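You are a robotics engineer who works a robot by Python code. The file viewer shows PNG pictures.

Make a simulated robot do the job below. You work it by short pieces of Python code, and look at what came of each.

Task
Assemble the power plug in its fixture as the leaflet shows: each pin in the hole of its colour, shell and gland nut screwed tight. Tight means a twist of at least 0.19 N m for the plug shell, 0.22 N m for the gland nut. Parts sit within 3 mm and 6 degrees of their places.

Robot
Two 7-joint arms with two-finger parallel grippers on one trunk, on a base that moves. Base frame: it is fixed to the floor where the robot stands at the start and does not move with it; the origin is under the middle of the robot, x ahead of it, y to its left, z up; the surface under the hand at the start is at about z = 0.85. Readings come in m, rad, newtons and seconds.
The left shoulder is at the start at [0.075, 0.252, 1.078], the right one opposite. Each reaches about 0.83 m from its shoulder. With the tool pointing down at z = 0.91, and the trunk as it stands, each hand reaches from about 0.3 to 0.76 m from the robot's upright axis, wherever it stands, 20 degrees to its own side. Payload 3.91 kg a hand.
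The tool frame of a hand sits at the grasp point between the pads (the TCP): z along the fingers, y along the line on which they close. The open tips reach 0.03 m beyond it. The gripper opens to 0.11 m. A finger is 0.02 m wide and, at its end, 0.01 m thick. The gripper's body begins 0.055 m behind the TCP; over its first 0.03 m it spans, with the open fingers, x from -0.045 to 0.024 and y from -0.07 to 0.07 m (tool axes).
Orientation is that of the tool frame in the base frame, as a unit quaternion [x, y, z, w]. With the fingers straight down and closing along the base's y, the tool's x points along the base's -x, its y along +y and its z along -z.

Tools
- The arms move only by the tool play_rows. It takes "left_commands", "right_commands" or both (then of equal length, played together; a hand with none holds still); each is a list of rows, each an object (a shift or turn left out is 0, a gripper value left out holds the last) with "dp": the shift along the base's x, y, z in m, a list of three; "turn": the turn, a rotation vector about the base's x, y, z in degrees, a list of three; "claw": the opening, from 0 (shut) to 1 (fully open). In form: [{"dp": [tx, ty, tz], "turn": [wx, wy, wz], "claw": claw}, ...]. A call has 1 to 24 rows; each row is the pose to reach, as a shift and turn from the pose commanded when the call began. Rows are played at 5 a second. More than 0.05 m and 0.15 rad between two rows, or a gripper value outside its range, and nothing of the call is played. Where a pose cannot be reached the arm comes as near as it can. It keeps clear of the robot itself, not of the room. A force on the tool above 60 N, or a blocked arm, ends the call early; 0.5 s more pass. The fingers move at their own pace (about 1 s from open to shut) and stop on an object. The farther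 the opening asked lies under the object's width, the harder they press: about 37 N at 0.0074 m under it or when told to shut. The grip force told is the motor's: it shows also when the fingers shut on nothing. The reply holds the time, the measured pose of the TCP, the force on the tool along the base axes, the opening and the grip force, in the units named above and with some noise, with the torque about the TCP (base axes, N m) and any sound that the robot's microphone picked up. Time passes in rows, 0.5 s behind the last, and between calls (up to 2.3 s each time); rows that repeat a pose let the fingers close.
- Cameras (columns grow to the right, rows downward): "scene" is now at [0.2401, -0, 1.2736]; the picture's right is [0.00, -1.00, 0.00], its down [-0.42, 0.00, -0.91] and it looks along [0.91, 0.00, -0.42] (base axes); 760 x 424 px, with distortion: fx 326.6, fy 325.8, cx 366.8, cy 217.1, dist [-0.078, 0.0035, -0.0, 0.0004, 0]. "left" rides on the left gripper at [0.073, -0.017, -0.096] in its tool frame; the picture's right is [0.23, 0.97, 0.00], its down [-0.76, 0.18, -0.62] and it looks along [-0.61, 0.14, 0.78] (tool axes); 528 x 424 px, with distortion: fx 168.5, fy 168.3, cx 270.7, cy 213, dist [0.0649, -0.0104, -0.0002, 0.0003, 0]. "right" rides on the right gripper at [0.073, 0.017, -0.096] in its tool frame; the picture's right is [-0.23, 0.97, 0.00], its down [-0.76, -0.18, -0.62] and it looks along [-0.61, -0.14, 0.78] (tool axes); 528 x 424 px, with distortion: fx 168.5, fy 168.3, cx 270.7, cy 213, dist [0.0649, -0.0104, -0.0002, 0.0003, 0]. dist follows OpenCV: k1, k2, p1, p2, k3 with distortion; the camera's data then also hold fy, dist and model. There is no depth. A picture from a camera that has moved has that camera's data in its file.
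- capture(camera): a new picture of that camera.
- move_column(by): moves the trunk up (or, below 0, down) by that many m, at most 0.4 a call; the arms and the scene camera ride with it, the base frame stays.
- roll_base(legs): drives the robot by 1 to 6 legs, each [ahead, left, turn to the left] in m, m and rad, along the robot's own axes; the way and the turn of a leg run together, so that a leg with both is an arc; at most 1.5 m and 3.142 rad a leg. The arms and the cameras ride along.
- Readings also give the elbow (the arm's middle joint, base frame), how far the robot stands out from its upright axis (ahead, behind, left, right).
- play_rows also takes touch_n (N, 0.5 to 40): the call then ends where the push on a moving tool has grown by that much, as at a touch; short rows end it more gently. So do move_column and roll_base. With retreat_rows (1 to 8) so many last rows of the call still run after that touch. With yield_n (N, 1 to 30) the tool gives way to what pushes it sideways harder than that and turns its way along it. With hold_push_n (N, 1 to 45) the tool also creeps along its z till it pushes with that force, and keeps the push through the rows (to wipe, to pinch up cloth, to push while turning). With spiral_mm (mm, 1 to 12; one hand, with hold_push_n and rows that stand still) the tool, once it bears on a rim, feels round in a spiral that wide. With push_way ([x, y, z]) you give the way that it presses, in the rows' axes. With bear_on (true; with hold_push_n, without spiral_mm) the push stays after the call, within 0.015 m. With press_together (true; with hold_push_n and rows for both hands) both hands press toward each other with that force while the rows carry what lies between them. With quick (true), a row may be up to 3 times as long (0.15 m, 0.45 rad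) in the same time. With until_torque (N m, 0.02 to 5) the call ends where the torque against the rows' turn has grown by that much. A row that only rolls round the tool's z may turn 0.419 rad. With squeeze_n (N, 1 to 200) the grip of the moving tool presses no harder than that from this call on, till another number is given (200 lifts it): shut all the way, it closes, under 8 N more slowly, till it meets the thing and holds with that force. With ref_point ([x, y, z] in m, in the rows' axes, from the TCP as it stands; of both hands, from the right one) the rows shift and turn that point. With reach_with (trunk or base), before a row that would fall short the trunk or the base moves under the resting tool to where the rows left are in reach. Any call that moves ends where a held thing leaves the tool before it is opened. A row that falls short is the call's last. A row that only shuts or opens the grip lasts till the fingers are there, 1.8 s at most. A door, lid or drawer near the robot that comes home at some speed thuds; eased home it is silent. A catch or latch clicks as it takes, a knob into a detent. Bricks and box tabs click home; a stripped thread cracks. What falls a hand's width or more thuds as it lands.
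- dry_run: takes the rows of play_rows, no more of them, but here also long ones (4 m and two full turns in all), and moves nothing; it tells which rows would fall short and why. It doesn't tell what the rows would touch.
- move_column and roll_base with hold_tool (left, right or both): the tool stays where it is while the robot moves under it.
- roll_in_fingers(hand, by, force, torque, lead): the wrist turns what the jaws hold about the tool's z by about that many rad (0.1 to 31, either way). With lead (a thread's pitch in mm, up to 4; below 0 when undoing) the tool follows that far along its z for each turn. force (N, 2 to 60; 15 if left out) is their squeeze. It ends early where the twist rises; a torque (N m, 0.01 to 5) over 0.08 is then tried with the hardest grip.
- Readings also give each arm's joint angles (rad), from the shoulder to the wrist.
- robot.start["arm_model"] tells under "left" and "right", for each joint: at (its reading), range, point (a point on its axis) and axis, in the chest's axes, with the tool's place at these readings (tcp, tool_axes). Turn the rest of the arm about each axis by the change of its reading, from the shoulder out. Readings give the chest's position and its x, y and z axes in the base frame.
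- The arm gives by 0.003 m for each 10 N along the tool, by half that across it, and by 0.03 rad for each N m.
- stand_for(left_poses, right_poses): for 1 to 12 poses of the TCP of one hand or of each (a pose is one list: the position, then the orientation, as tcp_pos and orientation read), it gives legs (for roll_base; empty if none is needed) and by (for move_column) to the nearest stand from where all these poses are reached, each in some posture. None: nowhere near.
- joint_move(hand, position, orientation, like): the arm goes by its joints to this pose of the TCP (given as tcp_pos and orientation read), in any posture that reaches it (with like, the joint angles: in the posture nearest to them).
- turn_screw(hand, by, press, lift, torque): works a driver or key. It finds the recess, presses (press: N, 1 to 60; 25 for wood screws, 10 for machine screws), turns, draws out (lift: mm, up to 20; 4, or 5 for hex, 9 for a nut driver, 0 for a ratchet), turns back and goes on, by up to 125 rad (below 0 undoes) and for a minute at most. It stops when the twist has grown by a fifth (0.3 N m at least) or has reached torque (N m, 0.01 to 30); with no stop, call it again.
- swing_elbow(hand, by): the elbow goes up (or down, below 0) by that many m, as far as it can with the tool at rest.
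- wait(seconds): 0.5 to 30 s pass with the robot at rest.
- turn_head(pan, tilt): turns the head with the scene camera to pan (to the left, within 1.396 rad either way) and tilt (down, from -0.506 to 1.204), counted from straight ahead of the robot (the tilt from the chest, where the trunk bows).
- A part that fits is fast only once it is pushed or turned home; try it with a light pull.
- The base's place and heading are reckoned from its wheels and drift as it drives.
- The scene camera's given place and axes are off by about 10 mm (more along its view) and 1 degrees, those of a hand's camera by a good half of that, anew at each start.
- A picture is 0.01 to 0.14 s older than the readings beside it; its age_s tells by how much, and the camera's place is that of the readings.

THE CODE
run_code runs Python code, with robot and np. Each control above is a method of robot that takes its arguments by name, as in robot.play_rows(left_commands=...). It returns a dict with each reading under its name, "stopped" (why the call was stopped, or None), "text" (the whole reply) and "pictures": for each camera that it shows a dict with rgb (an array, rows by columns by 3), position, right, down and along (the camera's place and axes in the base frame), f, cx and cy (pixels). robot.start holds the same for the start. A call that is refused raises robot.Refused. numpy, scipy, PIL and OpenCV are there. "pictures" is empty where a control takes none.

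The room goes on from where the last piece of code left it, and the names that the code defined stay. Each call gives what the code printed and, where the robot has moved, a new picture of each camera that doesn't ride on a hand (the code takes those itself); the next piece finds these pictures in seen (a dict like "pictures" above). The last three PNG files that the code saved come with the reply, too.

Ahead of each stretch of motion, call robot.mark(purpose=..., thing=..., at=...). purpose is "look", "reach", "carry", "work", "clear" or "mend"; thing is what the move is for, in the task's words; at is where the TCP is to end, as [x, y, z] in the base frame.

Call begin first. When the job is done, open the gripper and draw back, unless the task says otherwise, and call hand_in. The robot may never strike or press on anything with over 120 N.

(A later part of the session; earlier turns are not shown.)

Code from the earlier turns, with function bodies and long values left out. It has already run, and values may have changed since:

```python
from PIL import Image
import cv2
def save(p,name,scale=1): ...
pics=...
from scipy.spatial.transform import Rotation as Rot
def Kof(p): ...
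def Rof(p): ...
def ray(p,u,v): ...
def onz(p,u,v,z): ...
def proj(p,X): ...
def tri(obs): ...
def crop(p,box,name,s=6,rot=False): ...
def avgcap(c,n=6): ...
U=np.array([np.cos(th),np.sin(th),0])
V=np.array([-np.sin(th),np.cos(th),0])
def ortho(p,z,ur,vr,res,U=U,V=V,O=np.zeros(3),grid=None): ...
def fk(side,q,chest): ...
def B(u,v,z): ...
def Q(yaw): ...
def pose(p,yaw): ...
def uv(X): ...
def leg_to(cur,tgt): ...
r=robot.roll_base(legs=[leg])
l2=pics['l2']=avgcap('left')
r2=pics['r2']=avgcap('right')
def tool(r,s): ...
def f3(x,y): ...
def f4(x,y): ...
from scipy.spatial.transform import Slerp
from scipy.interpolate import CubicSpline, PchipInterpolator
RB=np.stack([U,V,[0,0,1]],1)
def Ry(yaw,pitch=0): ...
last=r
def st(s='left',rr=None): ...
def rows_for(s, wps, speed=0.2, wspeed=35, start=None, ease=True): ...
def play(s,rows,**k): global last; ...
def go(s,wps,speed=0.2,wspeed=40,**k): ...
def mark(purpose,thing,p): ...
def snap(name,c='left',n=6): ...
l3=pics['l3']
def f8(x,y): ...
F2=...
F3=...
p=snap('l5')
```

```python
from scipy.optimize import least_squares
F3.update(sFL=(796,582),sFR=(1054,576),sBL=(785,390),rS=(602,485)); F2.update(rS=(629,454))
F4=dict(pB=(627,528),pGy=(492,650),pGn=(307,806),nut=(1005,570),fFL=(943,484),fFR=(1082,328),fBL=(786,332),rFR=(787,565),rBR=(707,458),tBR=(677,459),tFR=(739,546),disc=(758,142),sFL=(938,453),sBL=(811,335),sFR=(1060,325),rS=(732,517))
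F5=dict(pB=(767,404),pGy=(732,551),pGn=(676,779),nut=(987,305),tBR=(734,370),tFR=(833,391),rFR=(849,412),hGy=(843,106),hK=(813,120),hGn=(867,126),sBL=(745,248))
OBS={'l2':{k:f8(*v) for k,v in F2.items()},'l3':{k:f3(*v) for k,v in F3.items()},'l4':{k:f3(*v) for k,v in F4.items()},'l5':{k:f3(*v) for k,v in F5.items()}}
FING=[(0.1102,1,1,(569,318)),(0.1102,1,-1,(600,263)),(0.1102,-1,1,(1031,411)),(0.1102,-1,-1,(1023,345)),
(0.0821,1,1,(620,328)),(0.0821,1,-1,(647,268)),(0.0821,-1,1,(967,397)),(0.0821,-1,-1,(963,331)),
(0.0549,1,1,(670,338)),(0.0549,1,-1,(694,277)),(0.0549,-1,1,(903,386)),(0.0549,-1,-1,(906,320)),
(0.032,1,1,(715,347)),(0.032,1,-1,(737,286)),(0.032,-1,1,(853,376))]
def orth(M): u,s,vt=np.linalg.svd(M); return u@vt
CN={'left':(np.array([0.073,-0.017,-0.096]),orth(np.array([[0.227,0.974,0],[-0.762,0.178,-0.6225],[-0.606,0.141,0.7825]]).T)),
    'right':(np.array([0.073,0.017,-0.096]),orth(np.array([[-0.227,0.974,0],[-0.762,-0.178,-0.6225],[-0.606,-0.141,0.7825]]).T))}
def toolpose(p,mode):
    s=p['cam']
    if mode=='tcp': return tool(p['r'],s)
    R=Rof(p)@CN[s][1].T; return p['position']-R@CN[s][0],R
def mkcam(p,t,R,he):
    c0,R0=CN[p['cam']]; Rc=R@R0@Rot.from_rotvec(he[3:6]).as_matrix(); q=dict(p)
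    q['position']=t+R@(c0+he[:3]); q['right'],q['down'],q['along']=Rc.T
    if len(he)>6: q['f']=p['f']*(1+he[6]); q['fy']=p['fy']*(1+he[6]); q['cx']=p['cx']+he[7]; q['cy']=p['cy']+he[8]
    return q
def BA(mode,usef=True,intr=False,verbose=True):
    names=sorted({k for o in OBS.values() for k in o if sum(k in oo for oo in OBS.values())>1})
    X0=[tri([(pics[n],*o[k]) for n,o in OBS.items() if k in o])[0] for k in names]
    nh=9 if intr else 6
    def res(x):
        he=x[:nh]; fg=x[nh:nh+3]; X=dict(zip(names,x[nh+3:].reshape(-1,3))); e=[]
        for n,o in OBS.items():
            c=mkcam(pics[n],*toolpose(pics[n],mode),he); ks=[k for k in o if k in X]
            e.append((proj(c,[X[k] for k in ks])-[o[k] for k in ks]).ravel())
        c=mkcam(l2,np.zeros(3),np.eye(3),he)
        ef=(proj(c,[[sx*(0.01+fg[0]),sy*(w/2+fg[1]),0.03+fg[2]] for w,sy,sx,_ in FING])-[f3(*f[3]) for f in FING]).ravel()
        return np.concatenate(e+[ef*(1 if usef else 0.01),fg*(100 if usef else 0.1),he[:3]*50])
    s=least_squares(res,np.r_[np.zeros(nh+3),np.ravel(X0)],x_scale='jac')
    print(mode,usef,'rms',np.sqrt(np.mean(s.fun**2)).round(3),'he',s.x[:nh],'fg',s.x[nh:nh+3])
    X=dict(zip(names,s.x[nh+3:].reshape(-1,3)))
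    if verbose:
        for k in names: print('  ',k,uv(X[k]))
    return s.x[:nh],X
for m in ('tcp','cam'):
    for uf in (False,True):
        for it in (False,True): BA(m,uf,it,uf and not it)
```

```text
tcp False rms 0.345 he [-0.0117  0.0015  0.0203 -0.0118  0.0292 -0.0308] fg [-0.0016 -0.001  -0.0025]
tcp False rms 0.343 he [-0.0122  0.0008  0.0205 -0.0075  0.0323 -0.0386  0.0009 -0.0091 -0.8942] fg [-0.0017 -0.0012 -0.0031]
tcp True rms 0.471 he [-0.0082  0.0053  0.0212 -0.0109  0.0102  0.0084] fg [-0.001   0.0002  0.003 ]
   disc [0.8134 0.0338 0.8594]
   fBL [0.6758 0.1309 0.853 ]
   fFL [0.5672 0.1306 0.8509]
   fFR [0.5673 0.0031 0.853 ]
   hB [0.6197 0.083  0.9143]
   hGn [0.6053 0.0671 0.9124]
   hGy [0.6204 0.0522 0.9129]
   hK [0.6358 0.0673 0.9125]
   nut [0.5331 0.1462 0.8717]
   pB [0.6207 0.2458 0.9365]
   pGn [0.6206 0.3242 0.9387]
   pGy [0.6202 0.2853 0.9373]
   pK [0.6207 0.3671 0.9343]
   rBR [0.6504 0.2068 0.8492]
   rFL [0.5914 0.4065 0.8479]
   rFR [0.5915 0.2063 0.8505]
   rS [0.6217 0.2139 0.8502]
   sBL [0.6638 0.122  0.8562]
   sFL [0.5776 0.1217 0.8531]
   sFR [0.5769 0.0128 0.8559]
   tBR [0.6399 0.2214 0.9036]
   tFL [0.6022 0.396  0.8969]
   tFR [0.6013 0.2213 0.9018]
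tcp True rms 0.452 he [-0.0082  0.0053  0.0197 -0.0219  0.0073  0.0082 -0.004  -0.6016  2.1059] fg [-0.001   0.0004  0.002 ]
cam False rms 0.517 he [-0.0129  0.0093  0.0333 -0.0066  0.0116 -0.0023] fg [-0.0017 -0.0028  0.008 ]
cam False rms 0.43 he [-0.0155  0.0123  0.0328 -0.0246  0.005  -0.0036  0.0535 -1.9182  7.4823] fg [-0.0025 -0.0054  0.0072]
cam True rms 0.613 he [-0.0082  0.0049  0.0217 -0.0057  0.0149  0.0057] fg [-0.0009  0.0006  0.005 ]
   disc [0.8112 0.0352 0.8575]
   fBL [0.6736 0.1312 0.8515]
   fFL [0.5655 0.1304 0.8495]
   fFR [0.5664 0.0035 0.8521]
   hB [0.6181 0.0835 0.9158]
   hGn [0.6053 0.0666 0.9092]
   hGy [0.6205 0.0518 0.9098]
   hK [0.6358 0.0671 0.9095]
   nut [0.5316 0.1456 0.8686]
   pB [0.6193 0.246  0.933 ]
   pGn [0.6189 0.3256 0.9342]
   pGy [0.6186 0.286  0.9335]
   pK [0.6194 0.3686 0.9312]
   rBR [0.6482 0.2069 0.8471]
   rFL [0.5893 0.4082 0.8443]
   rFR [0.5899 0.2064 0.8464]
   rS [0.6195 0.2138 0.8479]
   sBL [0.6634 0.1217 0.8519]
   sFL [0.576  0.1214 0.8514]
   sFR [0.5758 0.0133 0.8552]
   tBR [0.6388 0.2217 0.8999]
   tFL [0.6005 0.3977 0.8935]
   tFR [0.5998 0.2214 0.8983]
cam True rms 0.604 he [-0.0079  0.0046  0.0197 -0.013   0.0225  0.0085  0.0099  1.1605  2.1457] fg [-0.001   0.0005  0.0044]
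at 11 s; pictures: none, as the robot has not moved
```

```python
def BA2(verbose=True,sp=0.0007,sr=0.002):
    names=sorted({k for o in OBS.values() for k in o if sum(k in oo for oo in OBS.values())>1})
    X0=[uv(tri([(pics[n],*o[k]) for n,o in OBS.items() if k in o])[0]) for k in names]
    nv=len(OBS)
    def res(x,info=False):
        he=x[:6]; fg=x[6:9]; D=x[9:9+6*nv].reshape(-1,6); X=dict(zip(names,x[9+6*nv:].reshape(-1,3))); e=[]; cams={}
        for (n,o),d in zip(OBS.items(),D):
            t,R=toolpose(pics[n],'tcp'); c=mkcam(pics[n],t+RB@d[:3],Rot.from_rotvec(RB@d[3:]).as_matrix()@R,he); ks=[k for k in o if k in X]; cams[n]=c
            e.append((proj(c,[RB@X[k] for k in ks])-[o[k] for k in ks]).ravel()/0.3)
        c=mkcam(l2,np.zeros(3),np.eye(3),he)
        ef=(proj(c,[[sx*(0.01+fg[0]),sy*(w/2+fg[1]),0.03+fg[2]] for w,sy,sx,_ in FING])-[f3(*f[3]) for f in FING]).ravel()/0.4
        pr=[]
        for g in (['fBL','fFL','fFR'],['rBR','rFL','rFR'],['tBR','tFL','tFR'],['hB','hK','hGy','hGn'],['pB','pGy','pK'],['sBL','sFL','sFR']):
            z=np.array([X[k][2] for k in g]); pr+=list((z-z.mean())/0.0001)
        pr+=list((X['hB']+X['hGy']-X['hK']-X['hGn'])[:2]/0.0001)
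        if info: return e,ef,cams,X,D
        return np.concatenate(e+[ef,fg/[0.001,0.0005,0.0005],he[:3]/0.02,(D/([sp]*3+[sr]*3)).ravel(),pr])
    s=least_squares(res,np.r_[np.zeros(9+6*nv),np.ravel(X0)],x_scale='jac')
    e,ef,cams,X,D=res(s.x,True)
    print('cost',2*s.cost,'px rms',[round(np.sqrt(np.mean(a**2))*.3,2) for a in e],np.sqrt(np.mean(ef**2))*.4,'he',s.x[:6],'fg',s.x[6:9]); print(D)
    if verbose:
        for k in names: print('  ',k,X[k])
    return s.x[:6],X,cams
HE={}
HE['left'],X,cams=BA2()
he_,X_,cams_=BA2(False,0.003,0.01)
def orthoB(c,z,cu,cv_,half,res,grid=0.01): return ortho(c,z,(cu-half,cu+half),(cv_-half,cv_+half),res,grid=grid)
a=orthoB(cams['l3'],X['hB'][2],0.62,0.067,0.04,0.0001)
b=ortho(cams['l5'],X['pB'][2],(0.60,0.64),(0.23,0.34),0.0001,grid=0.01)
Image.fromarray(a).save('a.png');Image.fromarray(b).save('b.png')
crop(pics['l5'],(210,130,320,280),'c.png',8,True)
```

```text
cost 106.37861801063215 px rms [np.float64(0.18), np.float64(0.16), np.float64(0.18), np.float64(0.15)] 0.4850667655241684 he [-0.0072  0.0053  0.0163 -0.0098  0.0106  0.0064] fg [-0.0008  0.0008 -0.    ]
[[ 0.0002  0.0001  0.0002  0.0001 -0.0007 -0.0004]
 [ 0.0006  0.0004  0.0001  0.0012  0.0012 -0.0037]
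 [-0.     -0.0011  0.0001 -0.0003 -0.0012  0.0034]
 [-0.0007  0.0006 -0.0003 -0.      0.0004 -0.0002]]
   disc [0.8139 0.0337 0.8629]
   fBL [0.6751 0.1312 0.8576]
   fFL [0.5663 0.131  0.8576]
   fFR [0.5666 0.0032 0.8576]
   hB [0.6201 0.0828 0.9157]
   hGn [0.6048 0.0673 0.9157]
   hGy [0.6202 0.0519 0.9157]
   hK [0.6355 0.0675 0.9157]
   nut [0.5323 0.1465 0.8763]
   pB [0.6201 0.2465 0.9403]
   pGn [0.6201 0.3259 0.941 ]
   pGy [0.6197 0.2864 0.9403]
   pK [0.6199 0.3663 0.9403]
   rBR [0.6494 0.207  0.8544]
   rFL [0.5906 0.4055 0.8544]
   rFR [0.5907 0.2069 0.8544]
   rS [0.6204 0.2138 0.8568]
   sBL [0.6633 0.1225 0.8602]
   sFL [0.5767 0.1224 0.8603]
   sFR [0.5763 0.0128 0.8603]
   tBR [0.6398 0.2221 0.9062]
   tFL [0.6007 0.3915 0.9062]
   tFR [0.6006 0.2219 0.9062]
cost 86.78757779328338 px rms [np.float64(0.18), np.float64(0.14), np.float64(0.17), np.float64(0.14)] 0.46253696939595407 he [-0.0075  0.0063  0.0156 -0.0031  0.0043  0.005 ] fg [-0.0008  0.0009 -0.    ]
[[ 0.0011  0.0011  0.001   0.0039  0.0005 -0.0015]
 [ 0.0006  0.0001 -0.0004  0.0061  0.0031 -0.0042]
 [-0.0005 -0.0019 -0.0002  0.0031 -0.004   0.0044]
 [-0.0012  0.0007 -0.0004 -0.0046 -0.0003 -0.0007]]
at 11 s; pictures: a.png, b.png, c.png
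```

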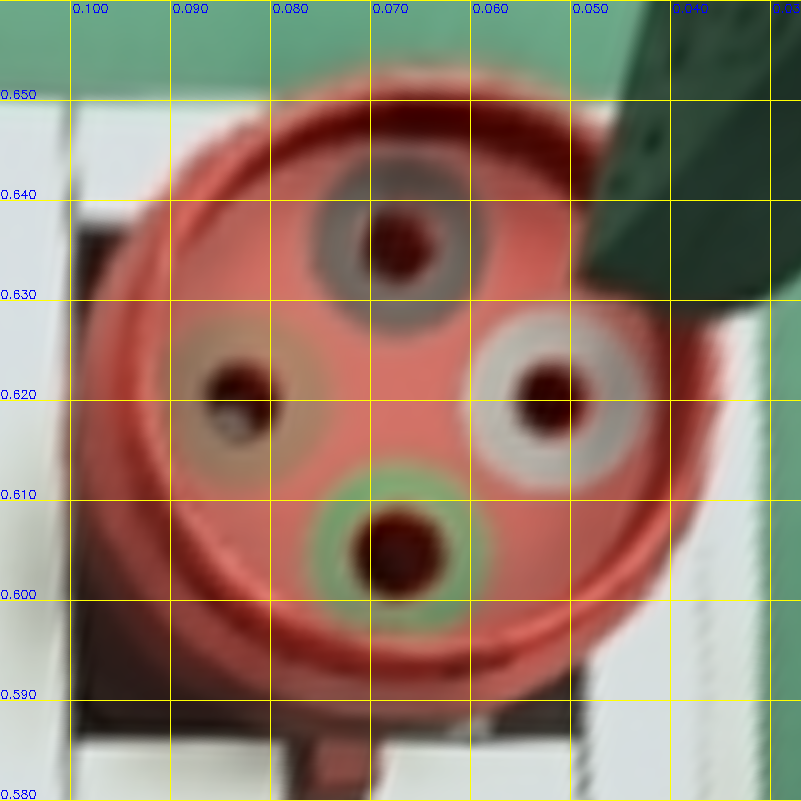

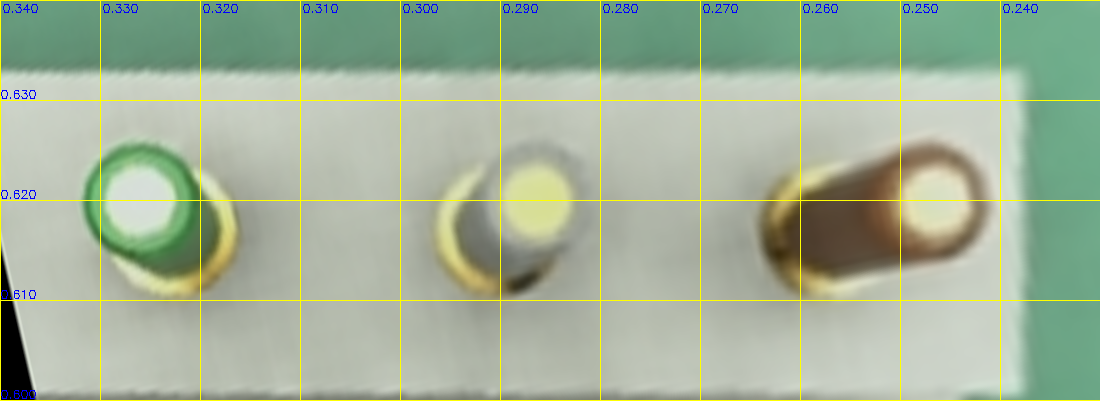

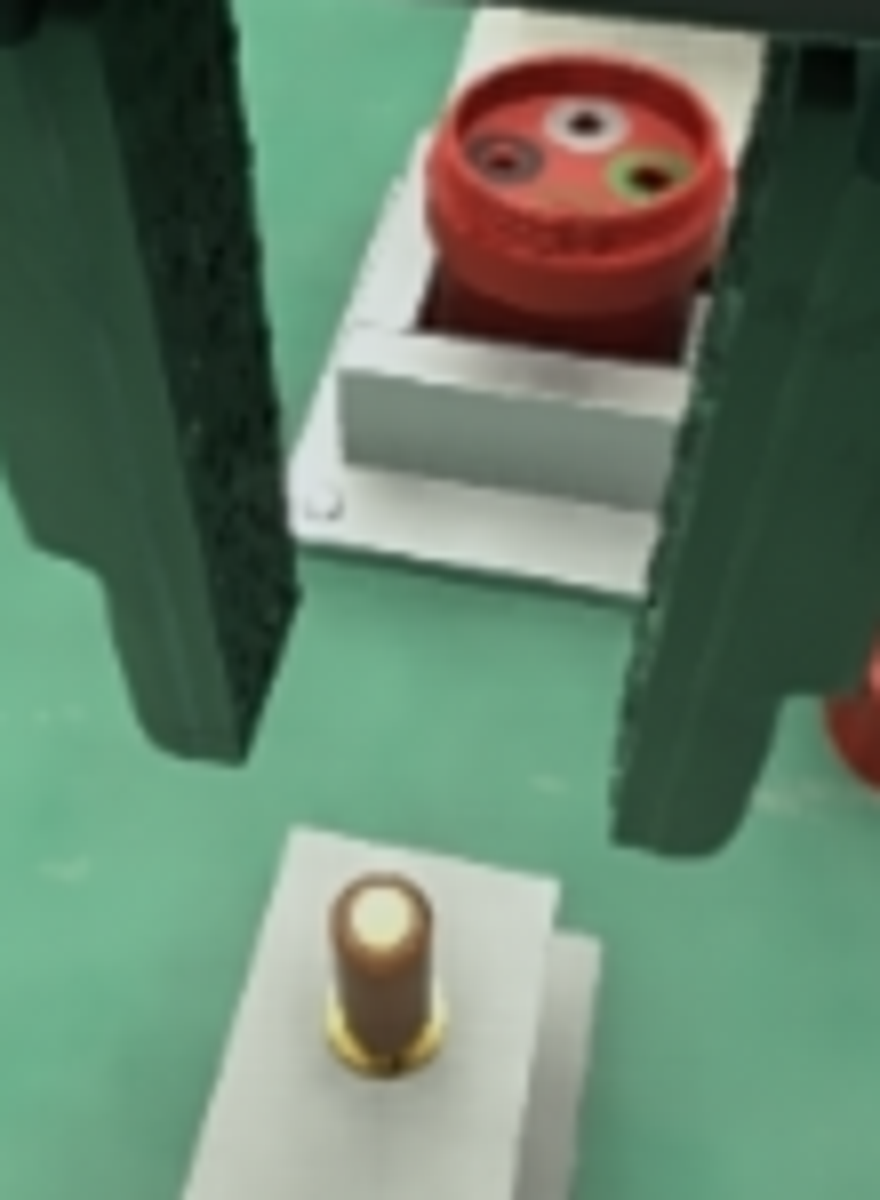

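```python
def cam(p): return mkcam(p,*tool(p['r'],p['cam']),HE[p['cam']])
def circ(c,rad,n=48): 
    a=np.linspace(0,2*np.pi,n); return np.array([B(c[0]+rad*np.cos(x),c[1]+rad*np.sin(x),c[2]) for x in a])
def over(p,curves,box,name,s=8,c=None,rot=True):
    c=c or cam(p); im=np.array(Image.fromarray(p['rgb']).crop(box).resize(((box[2]-box[0])*s,(box[3]-box[1])*s),Image.BICUBIC))
    im=(255*(im/255.)**0.8).astype(np.uint8)
    for cu in curves:
        q=(proj(c,cu)-box[:2]+.5)*s-.5
        for x in q: cv2.circle(im,(int(round(x[0])),int(round(x[1]))),1,(0,0,255),-1)
    im=Image.fromarray(im); (im.rotate(180) if rot else im).save(name)
def unc(box,s,x,y): return box[2]-x/s-.5,box[3]-y/s-.5
go('left',[((0.6205,0.246,0.98),Ry(-90),0.25),((0.6205,0.246,0.950),Ry(-90),0.25)],speed=0.08)
p=snap('l6'); BX=(215,130,315,250)
over(p,[circ(X['pB'],0.0055),circ([*X['pB'][:2],0.909],0.008),circ(X['pGy'],0.0055)],(215,90,315,250),'a.png')
```

```text
t=12.0 left uvz [0.6185 0.2462 0.95  ] ypr [-89.84  -0.31   0.08] F [-0.4 -0.2  0. ] T [-0.02  0.01  0.02] w 0.029 g 0.0 stop None
   q [1.908, 1.225, -1.655, 2.189, 1.484, -1.471, -0.6] elbow [0.421 0.482 1.171] chest [ 0.2626 -0.0723  1.1893] {"left joints allow a turn about the tool's z of": [2.269, -3.491]}
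l6 cam in tool [ 0.0745 -0.017  -0.0954]
at 12 s; pictures: scene, a.png
```

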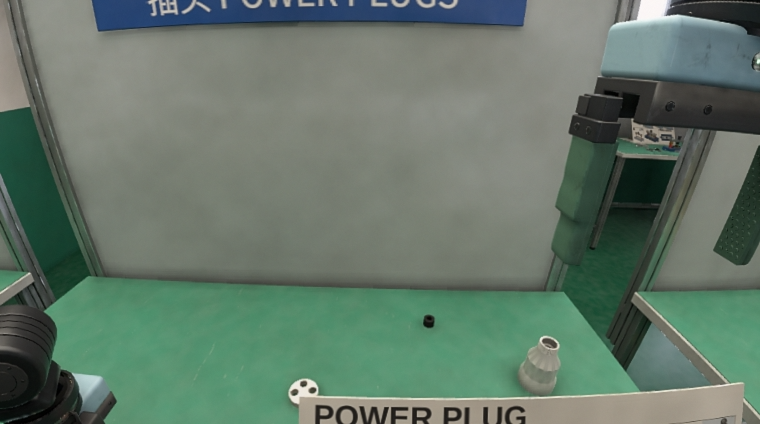

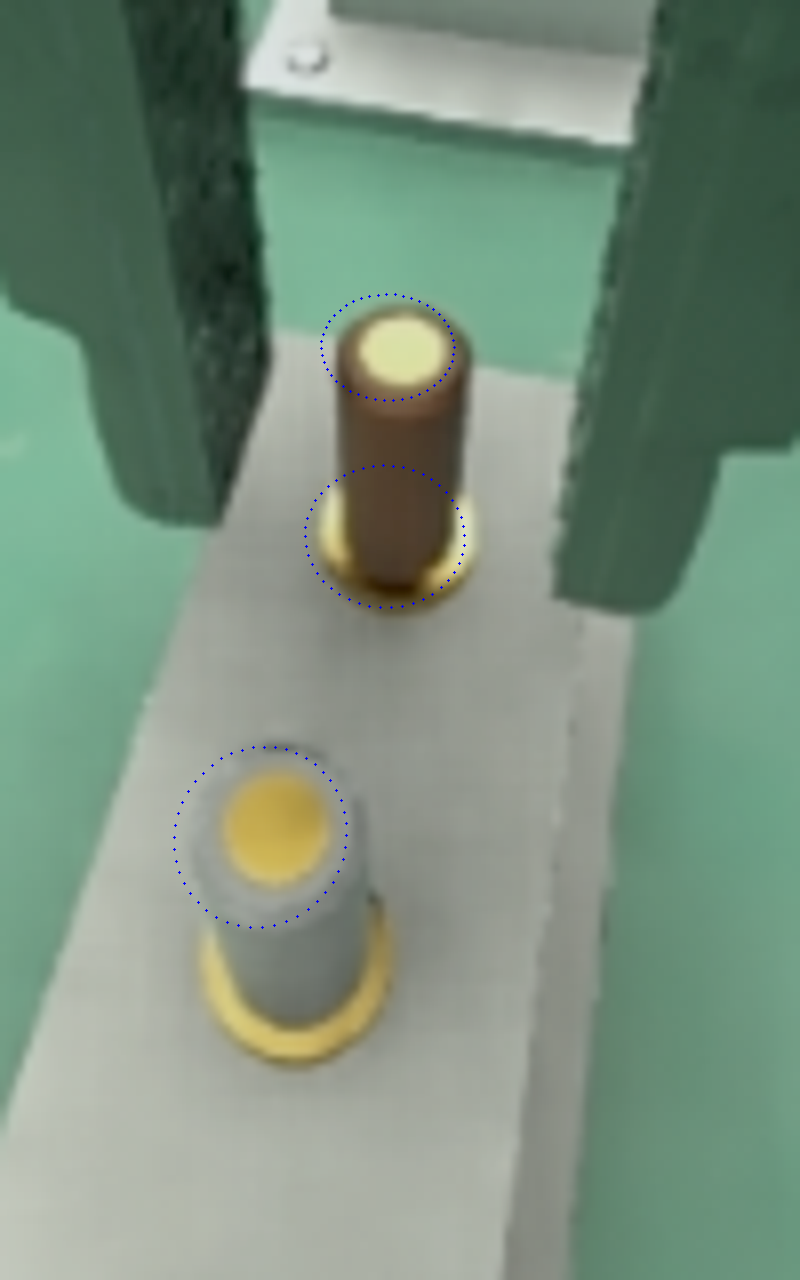

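```python
for i in range(3): print(robot.capture(camera='left')['pictures']['left']['position'])
def tcam(p): return mkcam(p,np.zeros(3),np.eye(3),HE[p['cam']])
bx=(215,90,315,250)
print(onz(tcam(p),*unc(bx,8,404,349),0.0097), onz(tcam(p),*unc(bx,8,276,829),0.0097), onz(tcam(p),*unc(bx,8,399,540),0.042),onz(tcam(p),*unc(bx,8,297,965),0.041))
OBS['l6']={'pB':unc(bx,8,404,349),'pGy':unc(bx,8,276,829),'sBL':unc(bx,8,306,55)}
crop(p,(200,0,380,260),'a.png',5,True)
```

```text
[0.6816 0.0013 1.045 ]
[0.6816 0.0013 1.045 ]
[0.6816 0.0013 1.045 ]
[0.0004 0.0002 0.0097] [0.0397 0.0004 0.0097] [0.0003 0.0001 0.042 ] [0.0403 0.0002 0.041 ]
at 12 s; pictures: a.png
```

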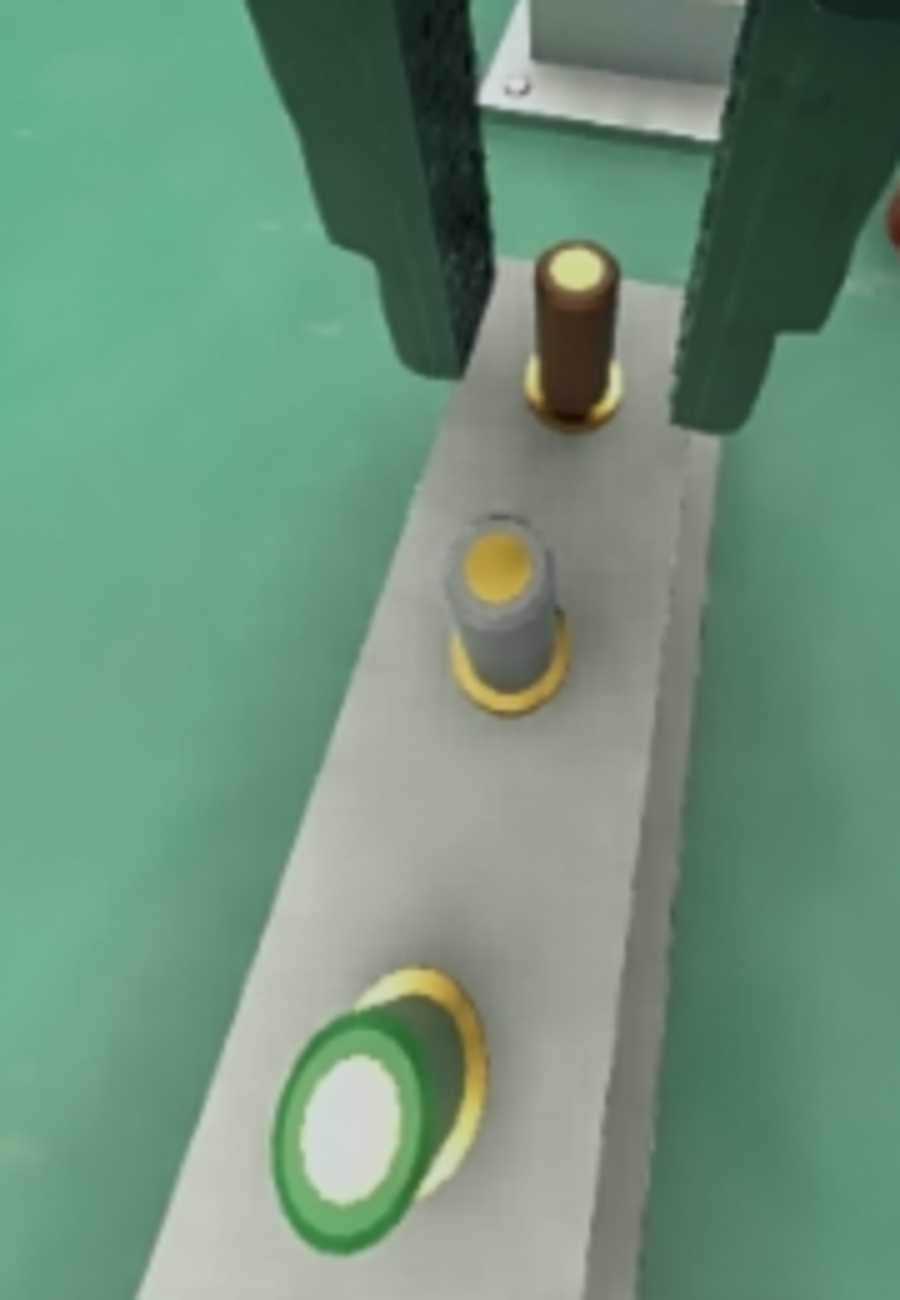

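```python
def rel(s,steps,**k):
    # steps: (du,dv,dz[,yaw[,claw]]) from the commanded pose
    rows=[]
    for x in steps:
        row={'dp':[float(a) for a in B(*x[:3])]}
        if len(x)>3 and x[3] is not None: row['turn']=[0,0,float(x[3])] if np.isscalar(x[3]) else [float(a) for a in RB@np.array(x[3])]
        if len(x)>4 and x[4] is not None: row['claw']=float(x[4])
        rows.append(row)
    return play(s,rows,**k)
rel('left',[(0,0,0,0,0)])
p=snap('l7')
if 0.006<last['left_gripper_width']<0.013:
    mark('carry','brown pin',(0.620,0.0828,0.96))
    rel('left',[(0,0,0.008),(0,0,0.025),(0,0,0.045),(0,0,0.065),(0,-0.015,0.08),(0,-0.05,0.085),(0,-0.09,0.085),(0,-0.13,0.083),(0,-0.155,0.08),(0,-0.1637,0.078)])
    p=snap('l8')
over(pics['l7'],[],(215,90,315,250),'b.png',6)
over(p,[circ(X[k],0.0038) for k in('hB','hK','hGy','hGn')],(205,150,325,280),'a.png')
```

```text
t=12.8 left uvz [0.6187 0.2462 0.9503] ypr [-89.84  -0.31   0.08] F [ 0.8  0.6 -0.6] T [0.03 0.01 0.  ] w 0.0106 g 36.9 stop None
   q [1.909, 1.225, -1.655, 2.189, 1.484, -1.471, -0.6] elbow [0.421 0.482 1.171] chest [ 0.2626 -0.0723  1.1893] {'left_mean force': [-0.06, -0.16, 0.01], 'right_mean force': [0.04, 0.07, -0.03], "left joints allow a turn about the tool's z of": [2.269, -3.491]}
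l7 cam in tool [ 0.0744 -0.0171 -0.0954]
t=15.2 left uvz [0.6191 0.0824 1.0281] ypr [-89.84  -0.31   0.08] F [-0.1  0.5  0.8] T [ 0.04 -0.01 -0.01] w 0.0 g 28.6 stop stopped in row 10 (left hand): the held thing left the tool; the commanded pose is now the measured one
   q [2.065, 0.738, -1.571, 2.168, 1.677, -1.583, -0.138] elbow [0.546 0.38  1.211] chest [ 0.2626 -0.0724  1.1894] {"left joints allow a turn about the tool's z of": [2.793, -3.142], 'stopped in row 10 (left hand)': 'the held thing left the tool; the commanded pose is now the measured one'}
l8 cam in tool [ 0.072  -0.0189 -0.0954]
at 16 s; pictures: scene, b.png, a.png
```

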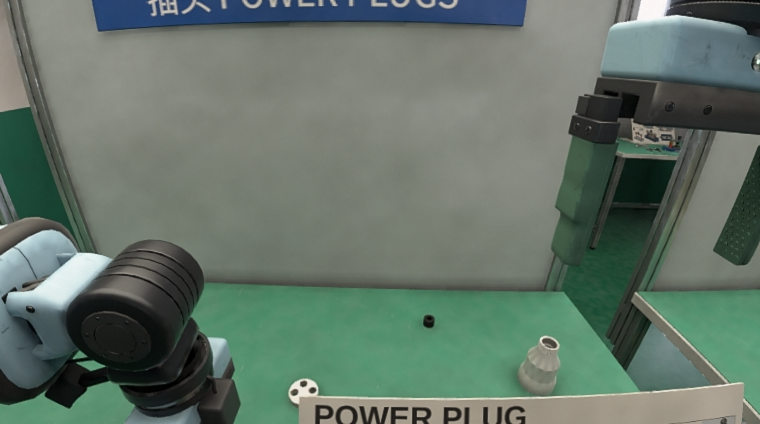

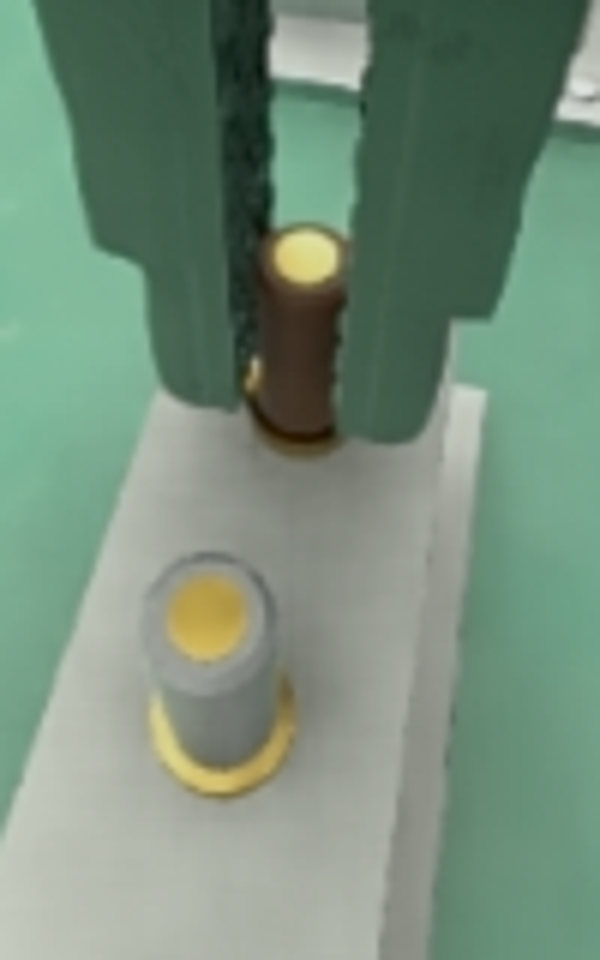

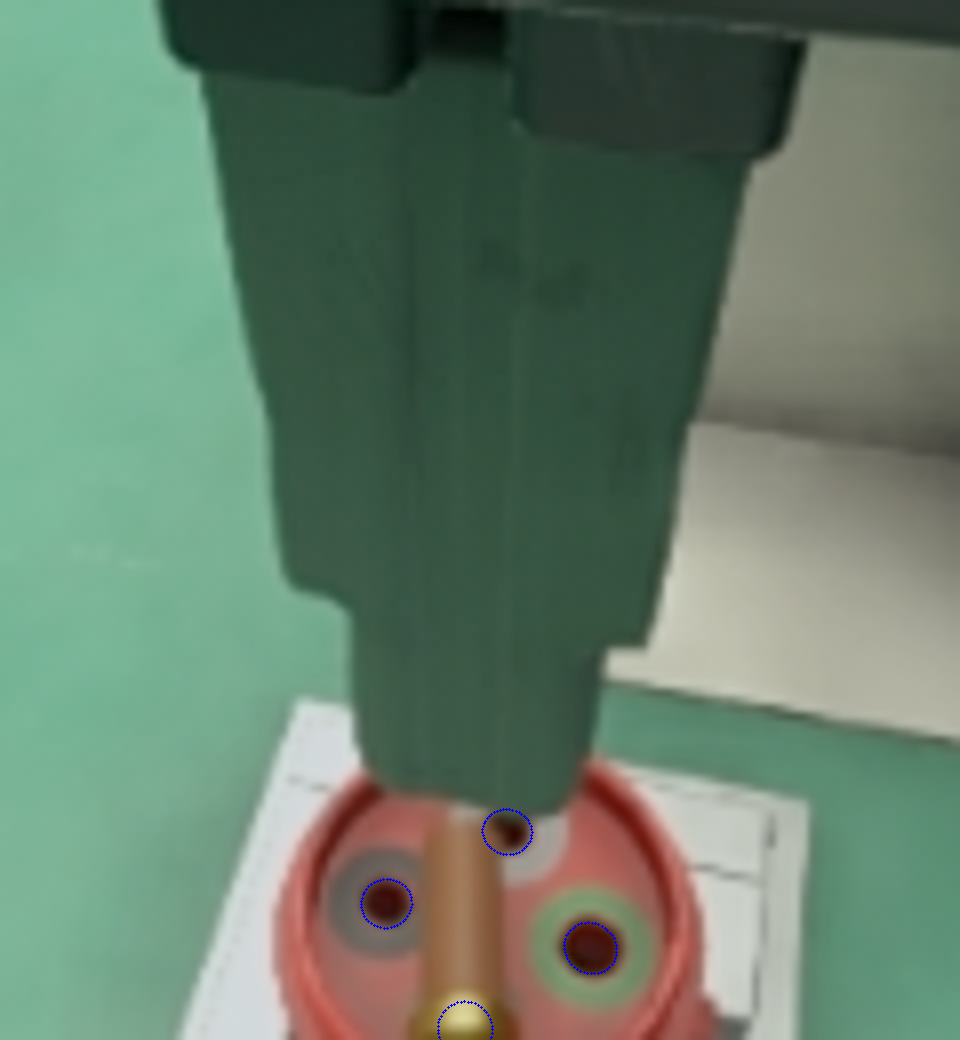

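```python
print(last['text'])
p=snap('l8b')
crop(p,(0,60,528,424),'a.png',3,True)
over(p,[],(225,220,315,340),'b.png',9)
crop(avgcap('right'),(380,0,528,130),'c.png',6,True)
```

```text
clock: 15.2
left_tcp_pos: [0.5853, -0.2179, 1.0281]
left_orientation: [0.856, 0.516, -0.002, 0.002]
left_ft_force: [0.2, 0.5, 0.8]
left_wrist_torque: [0.03, -0.03, -0.01]
left_gripper_width: 0.0
left_finger_force: 28.6
left_joint angles: [2.065, 0.738, -1.571, 2.168, 1.677, -1.583, -0.138]
left_elbow: [0.6601, 0.0789, 1.211]
right_tcp_pos: [0.422, -0.5208, 1.2935]
right_orientation: [0.242, 0.97, -0.002, -0.001]
right_ft_force: [0.1, -1.0, -0.3]
right_wrist_torque: [-0.01, 0.01, 0.01]
right_gripper_width: 0.1099
right_finger_force: 0.1
right_joint angles: [2.531, 0.679, -1.36, 1.747, -0.976, 2.014, -1.887]
right_elbow: [0.2093, -0.6929, 1.335]
left joints allow a turn about the tool's z of: [2.793, -3.142]
trunk travel left (down, up): [-0.44, 0.074]
robot x, y, heading: [0.1735, -0.1711, -0.49]
stands out: [0.445, 0.28, 0.517, 0.51]
chest position: [0.1979, -0.1872, 1.1894]
chest axes: [[0.8184, -0.4345, -0.3759], [0.469, 0.8832, 0.0], [0.332, -0.1763, 0.9267]]
head pan, tilt: [0.0, 0.436]
stopped in row 10 (left hand): the held thing left the tool; the commanded pose is now the measured one
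l8b cam in tool [ 0.072  -0.0189 -0.0954]
at 16 s; pictures: a.png, b.png, c.png
```

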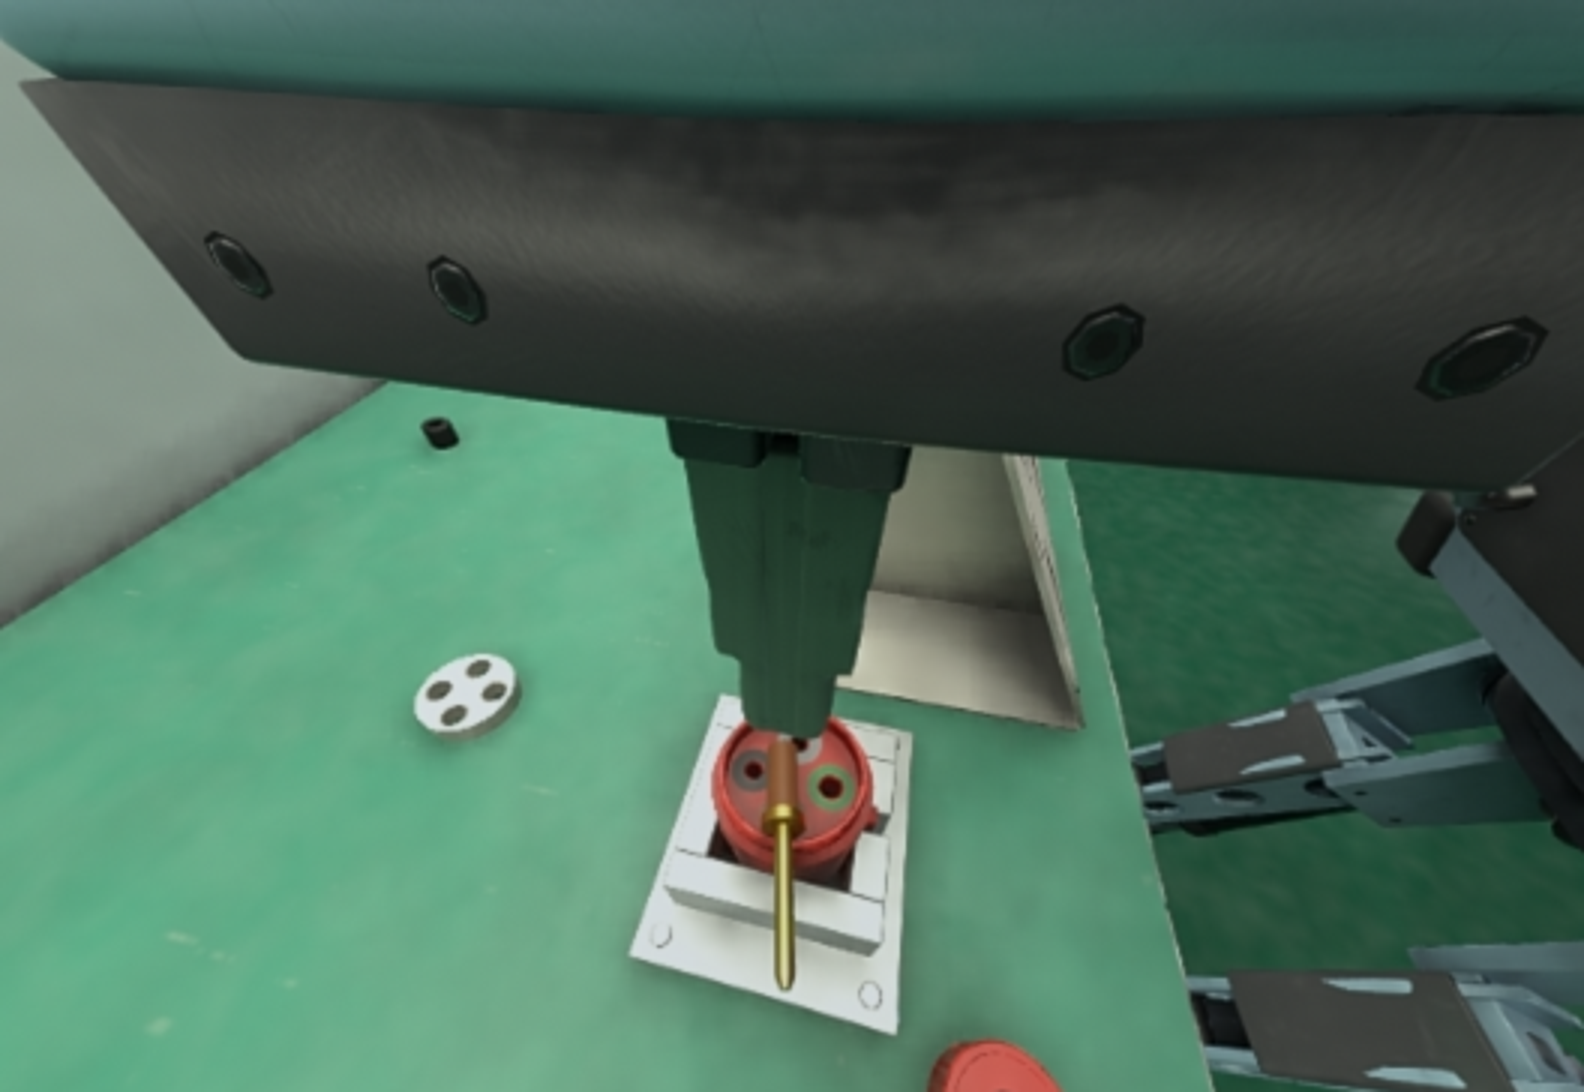

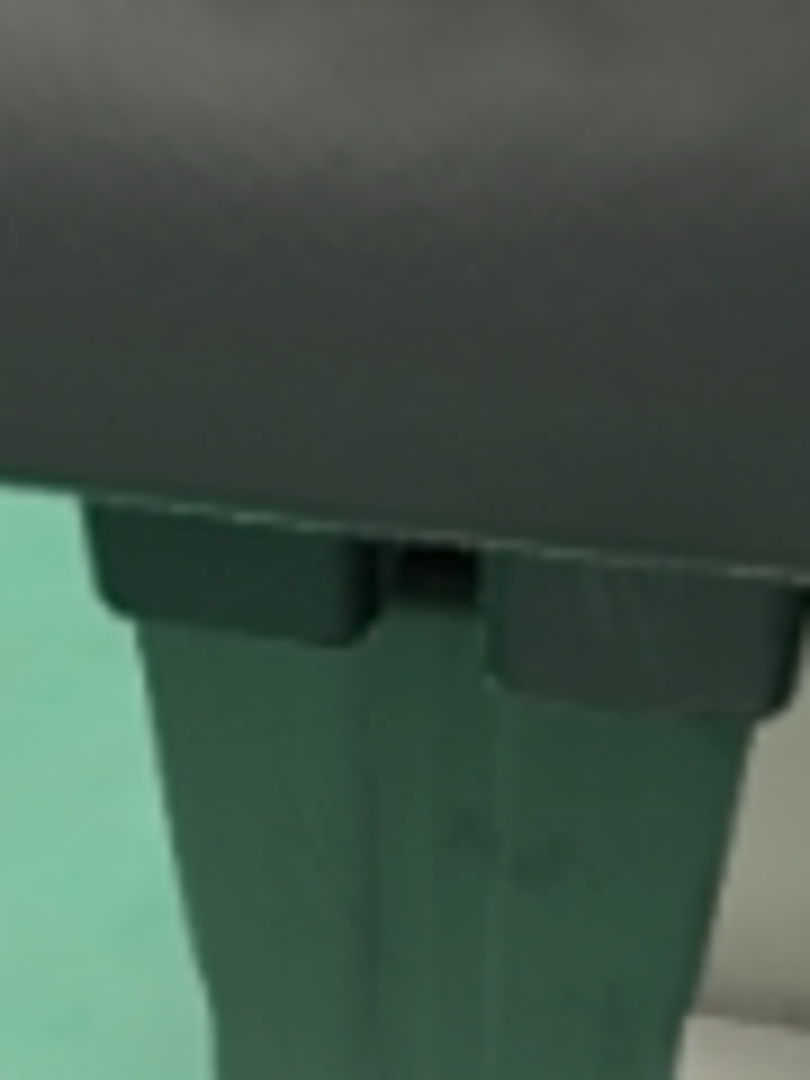

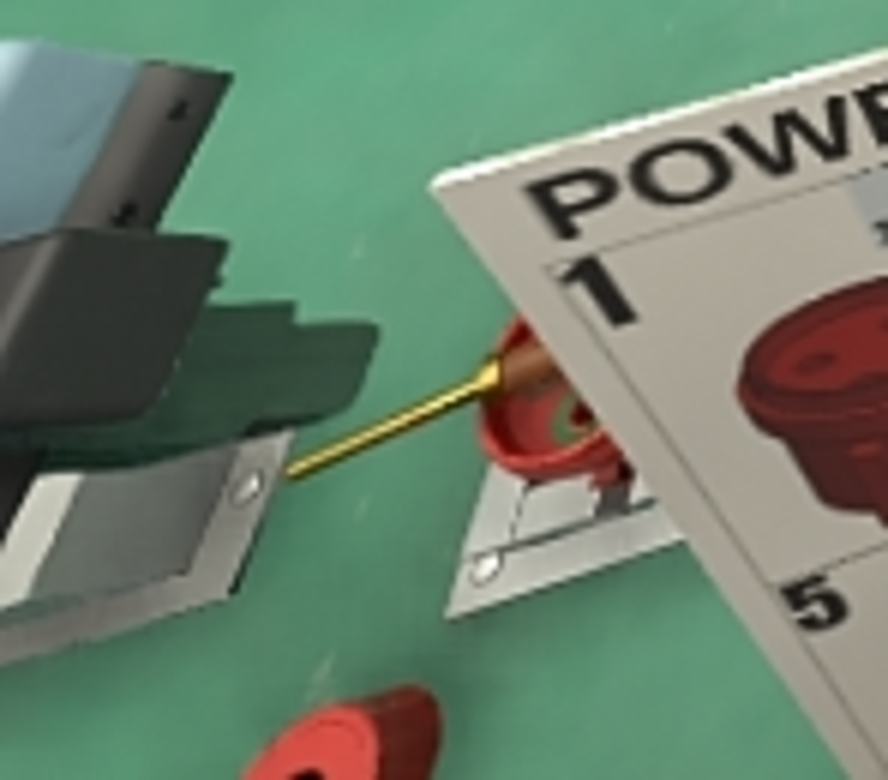

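```python
r8=snap('r8','right',10)
crop(r8,(400,20,528,90),'a.png',12,True)
crop(p,(235,80,305,200),'b.png',10,True)
crop(r8,(230,130,400,240),'c.png',8,True)
```

```text
r8 cam in tool [ 0.0714  0.0172 -0.0942]
at 16 s; pictures: a.png, b.png, c.png
```

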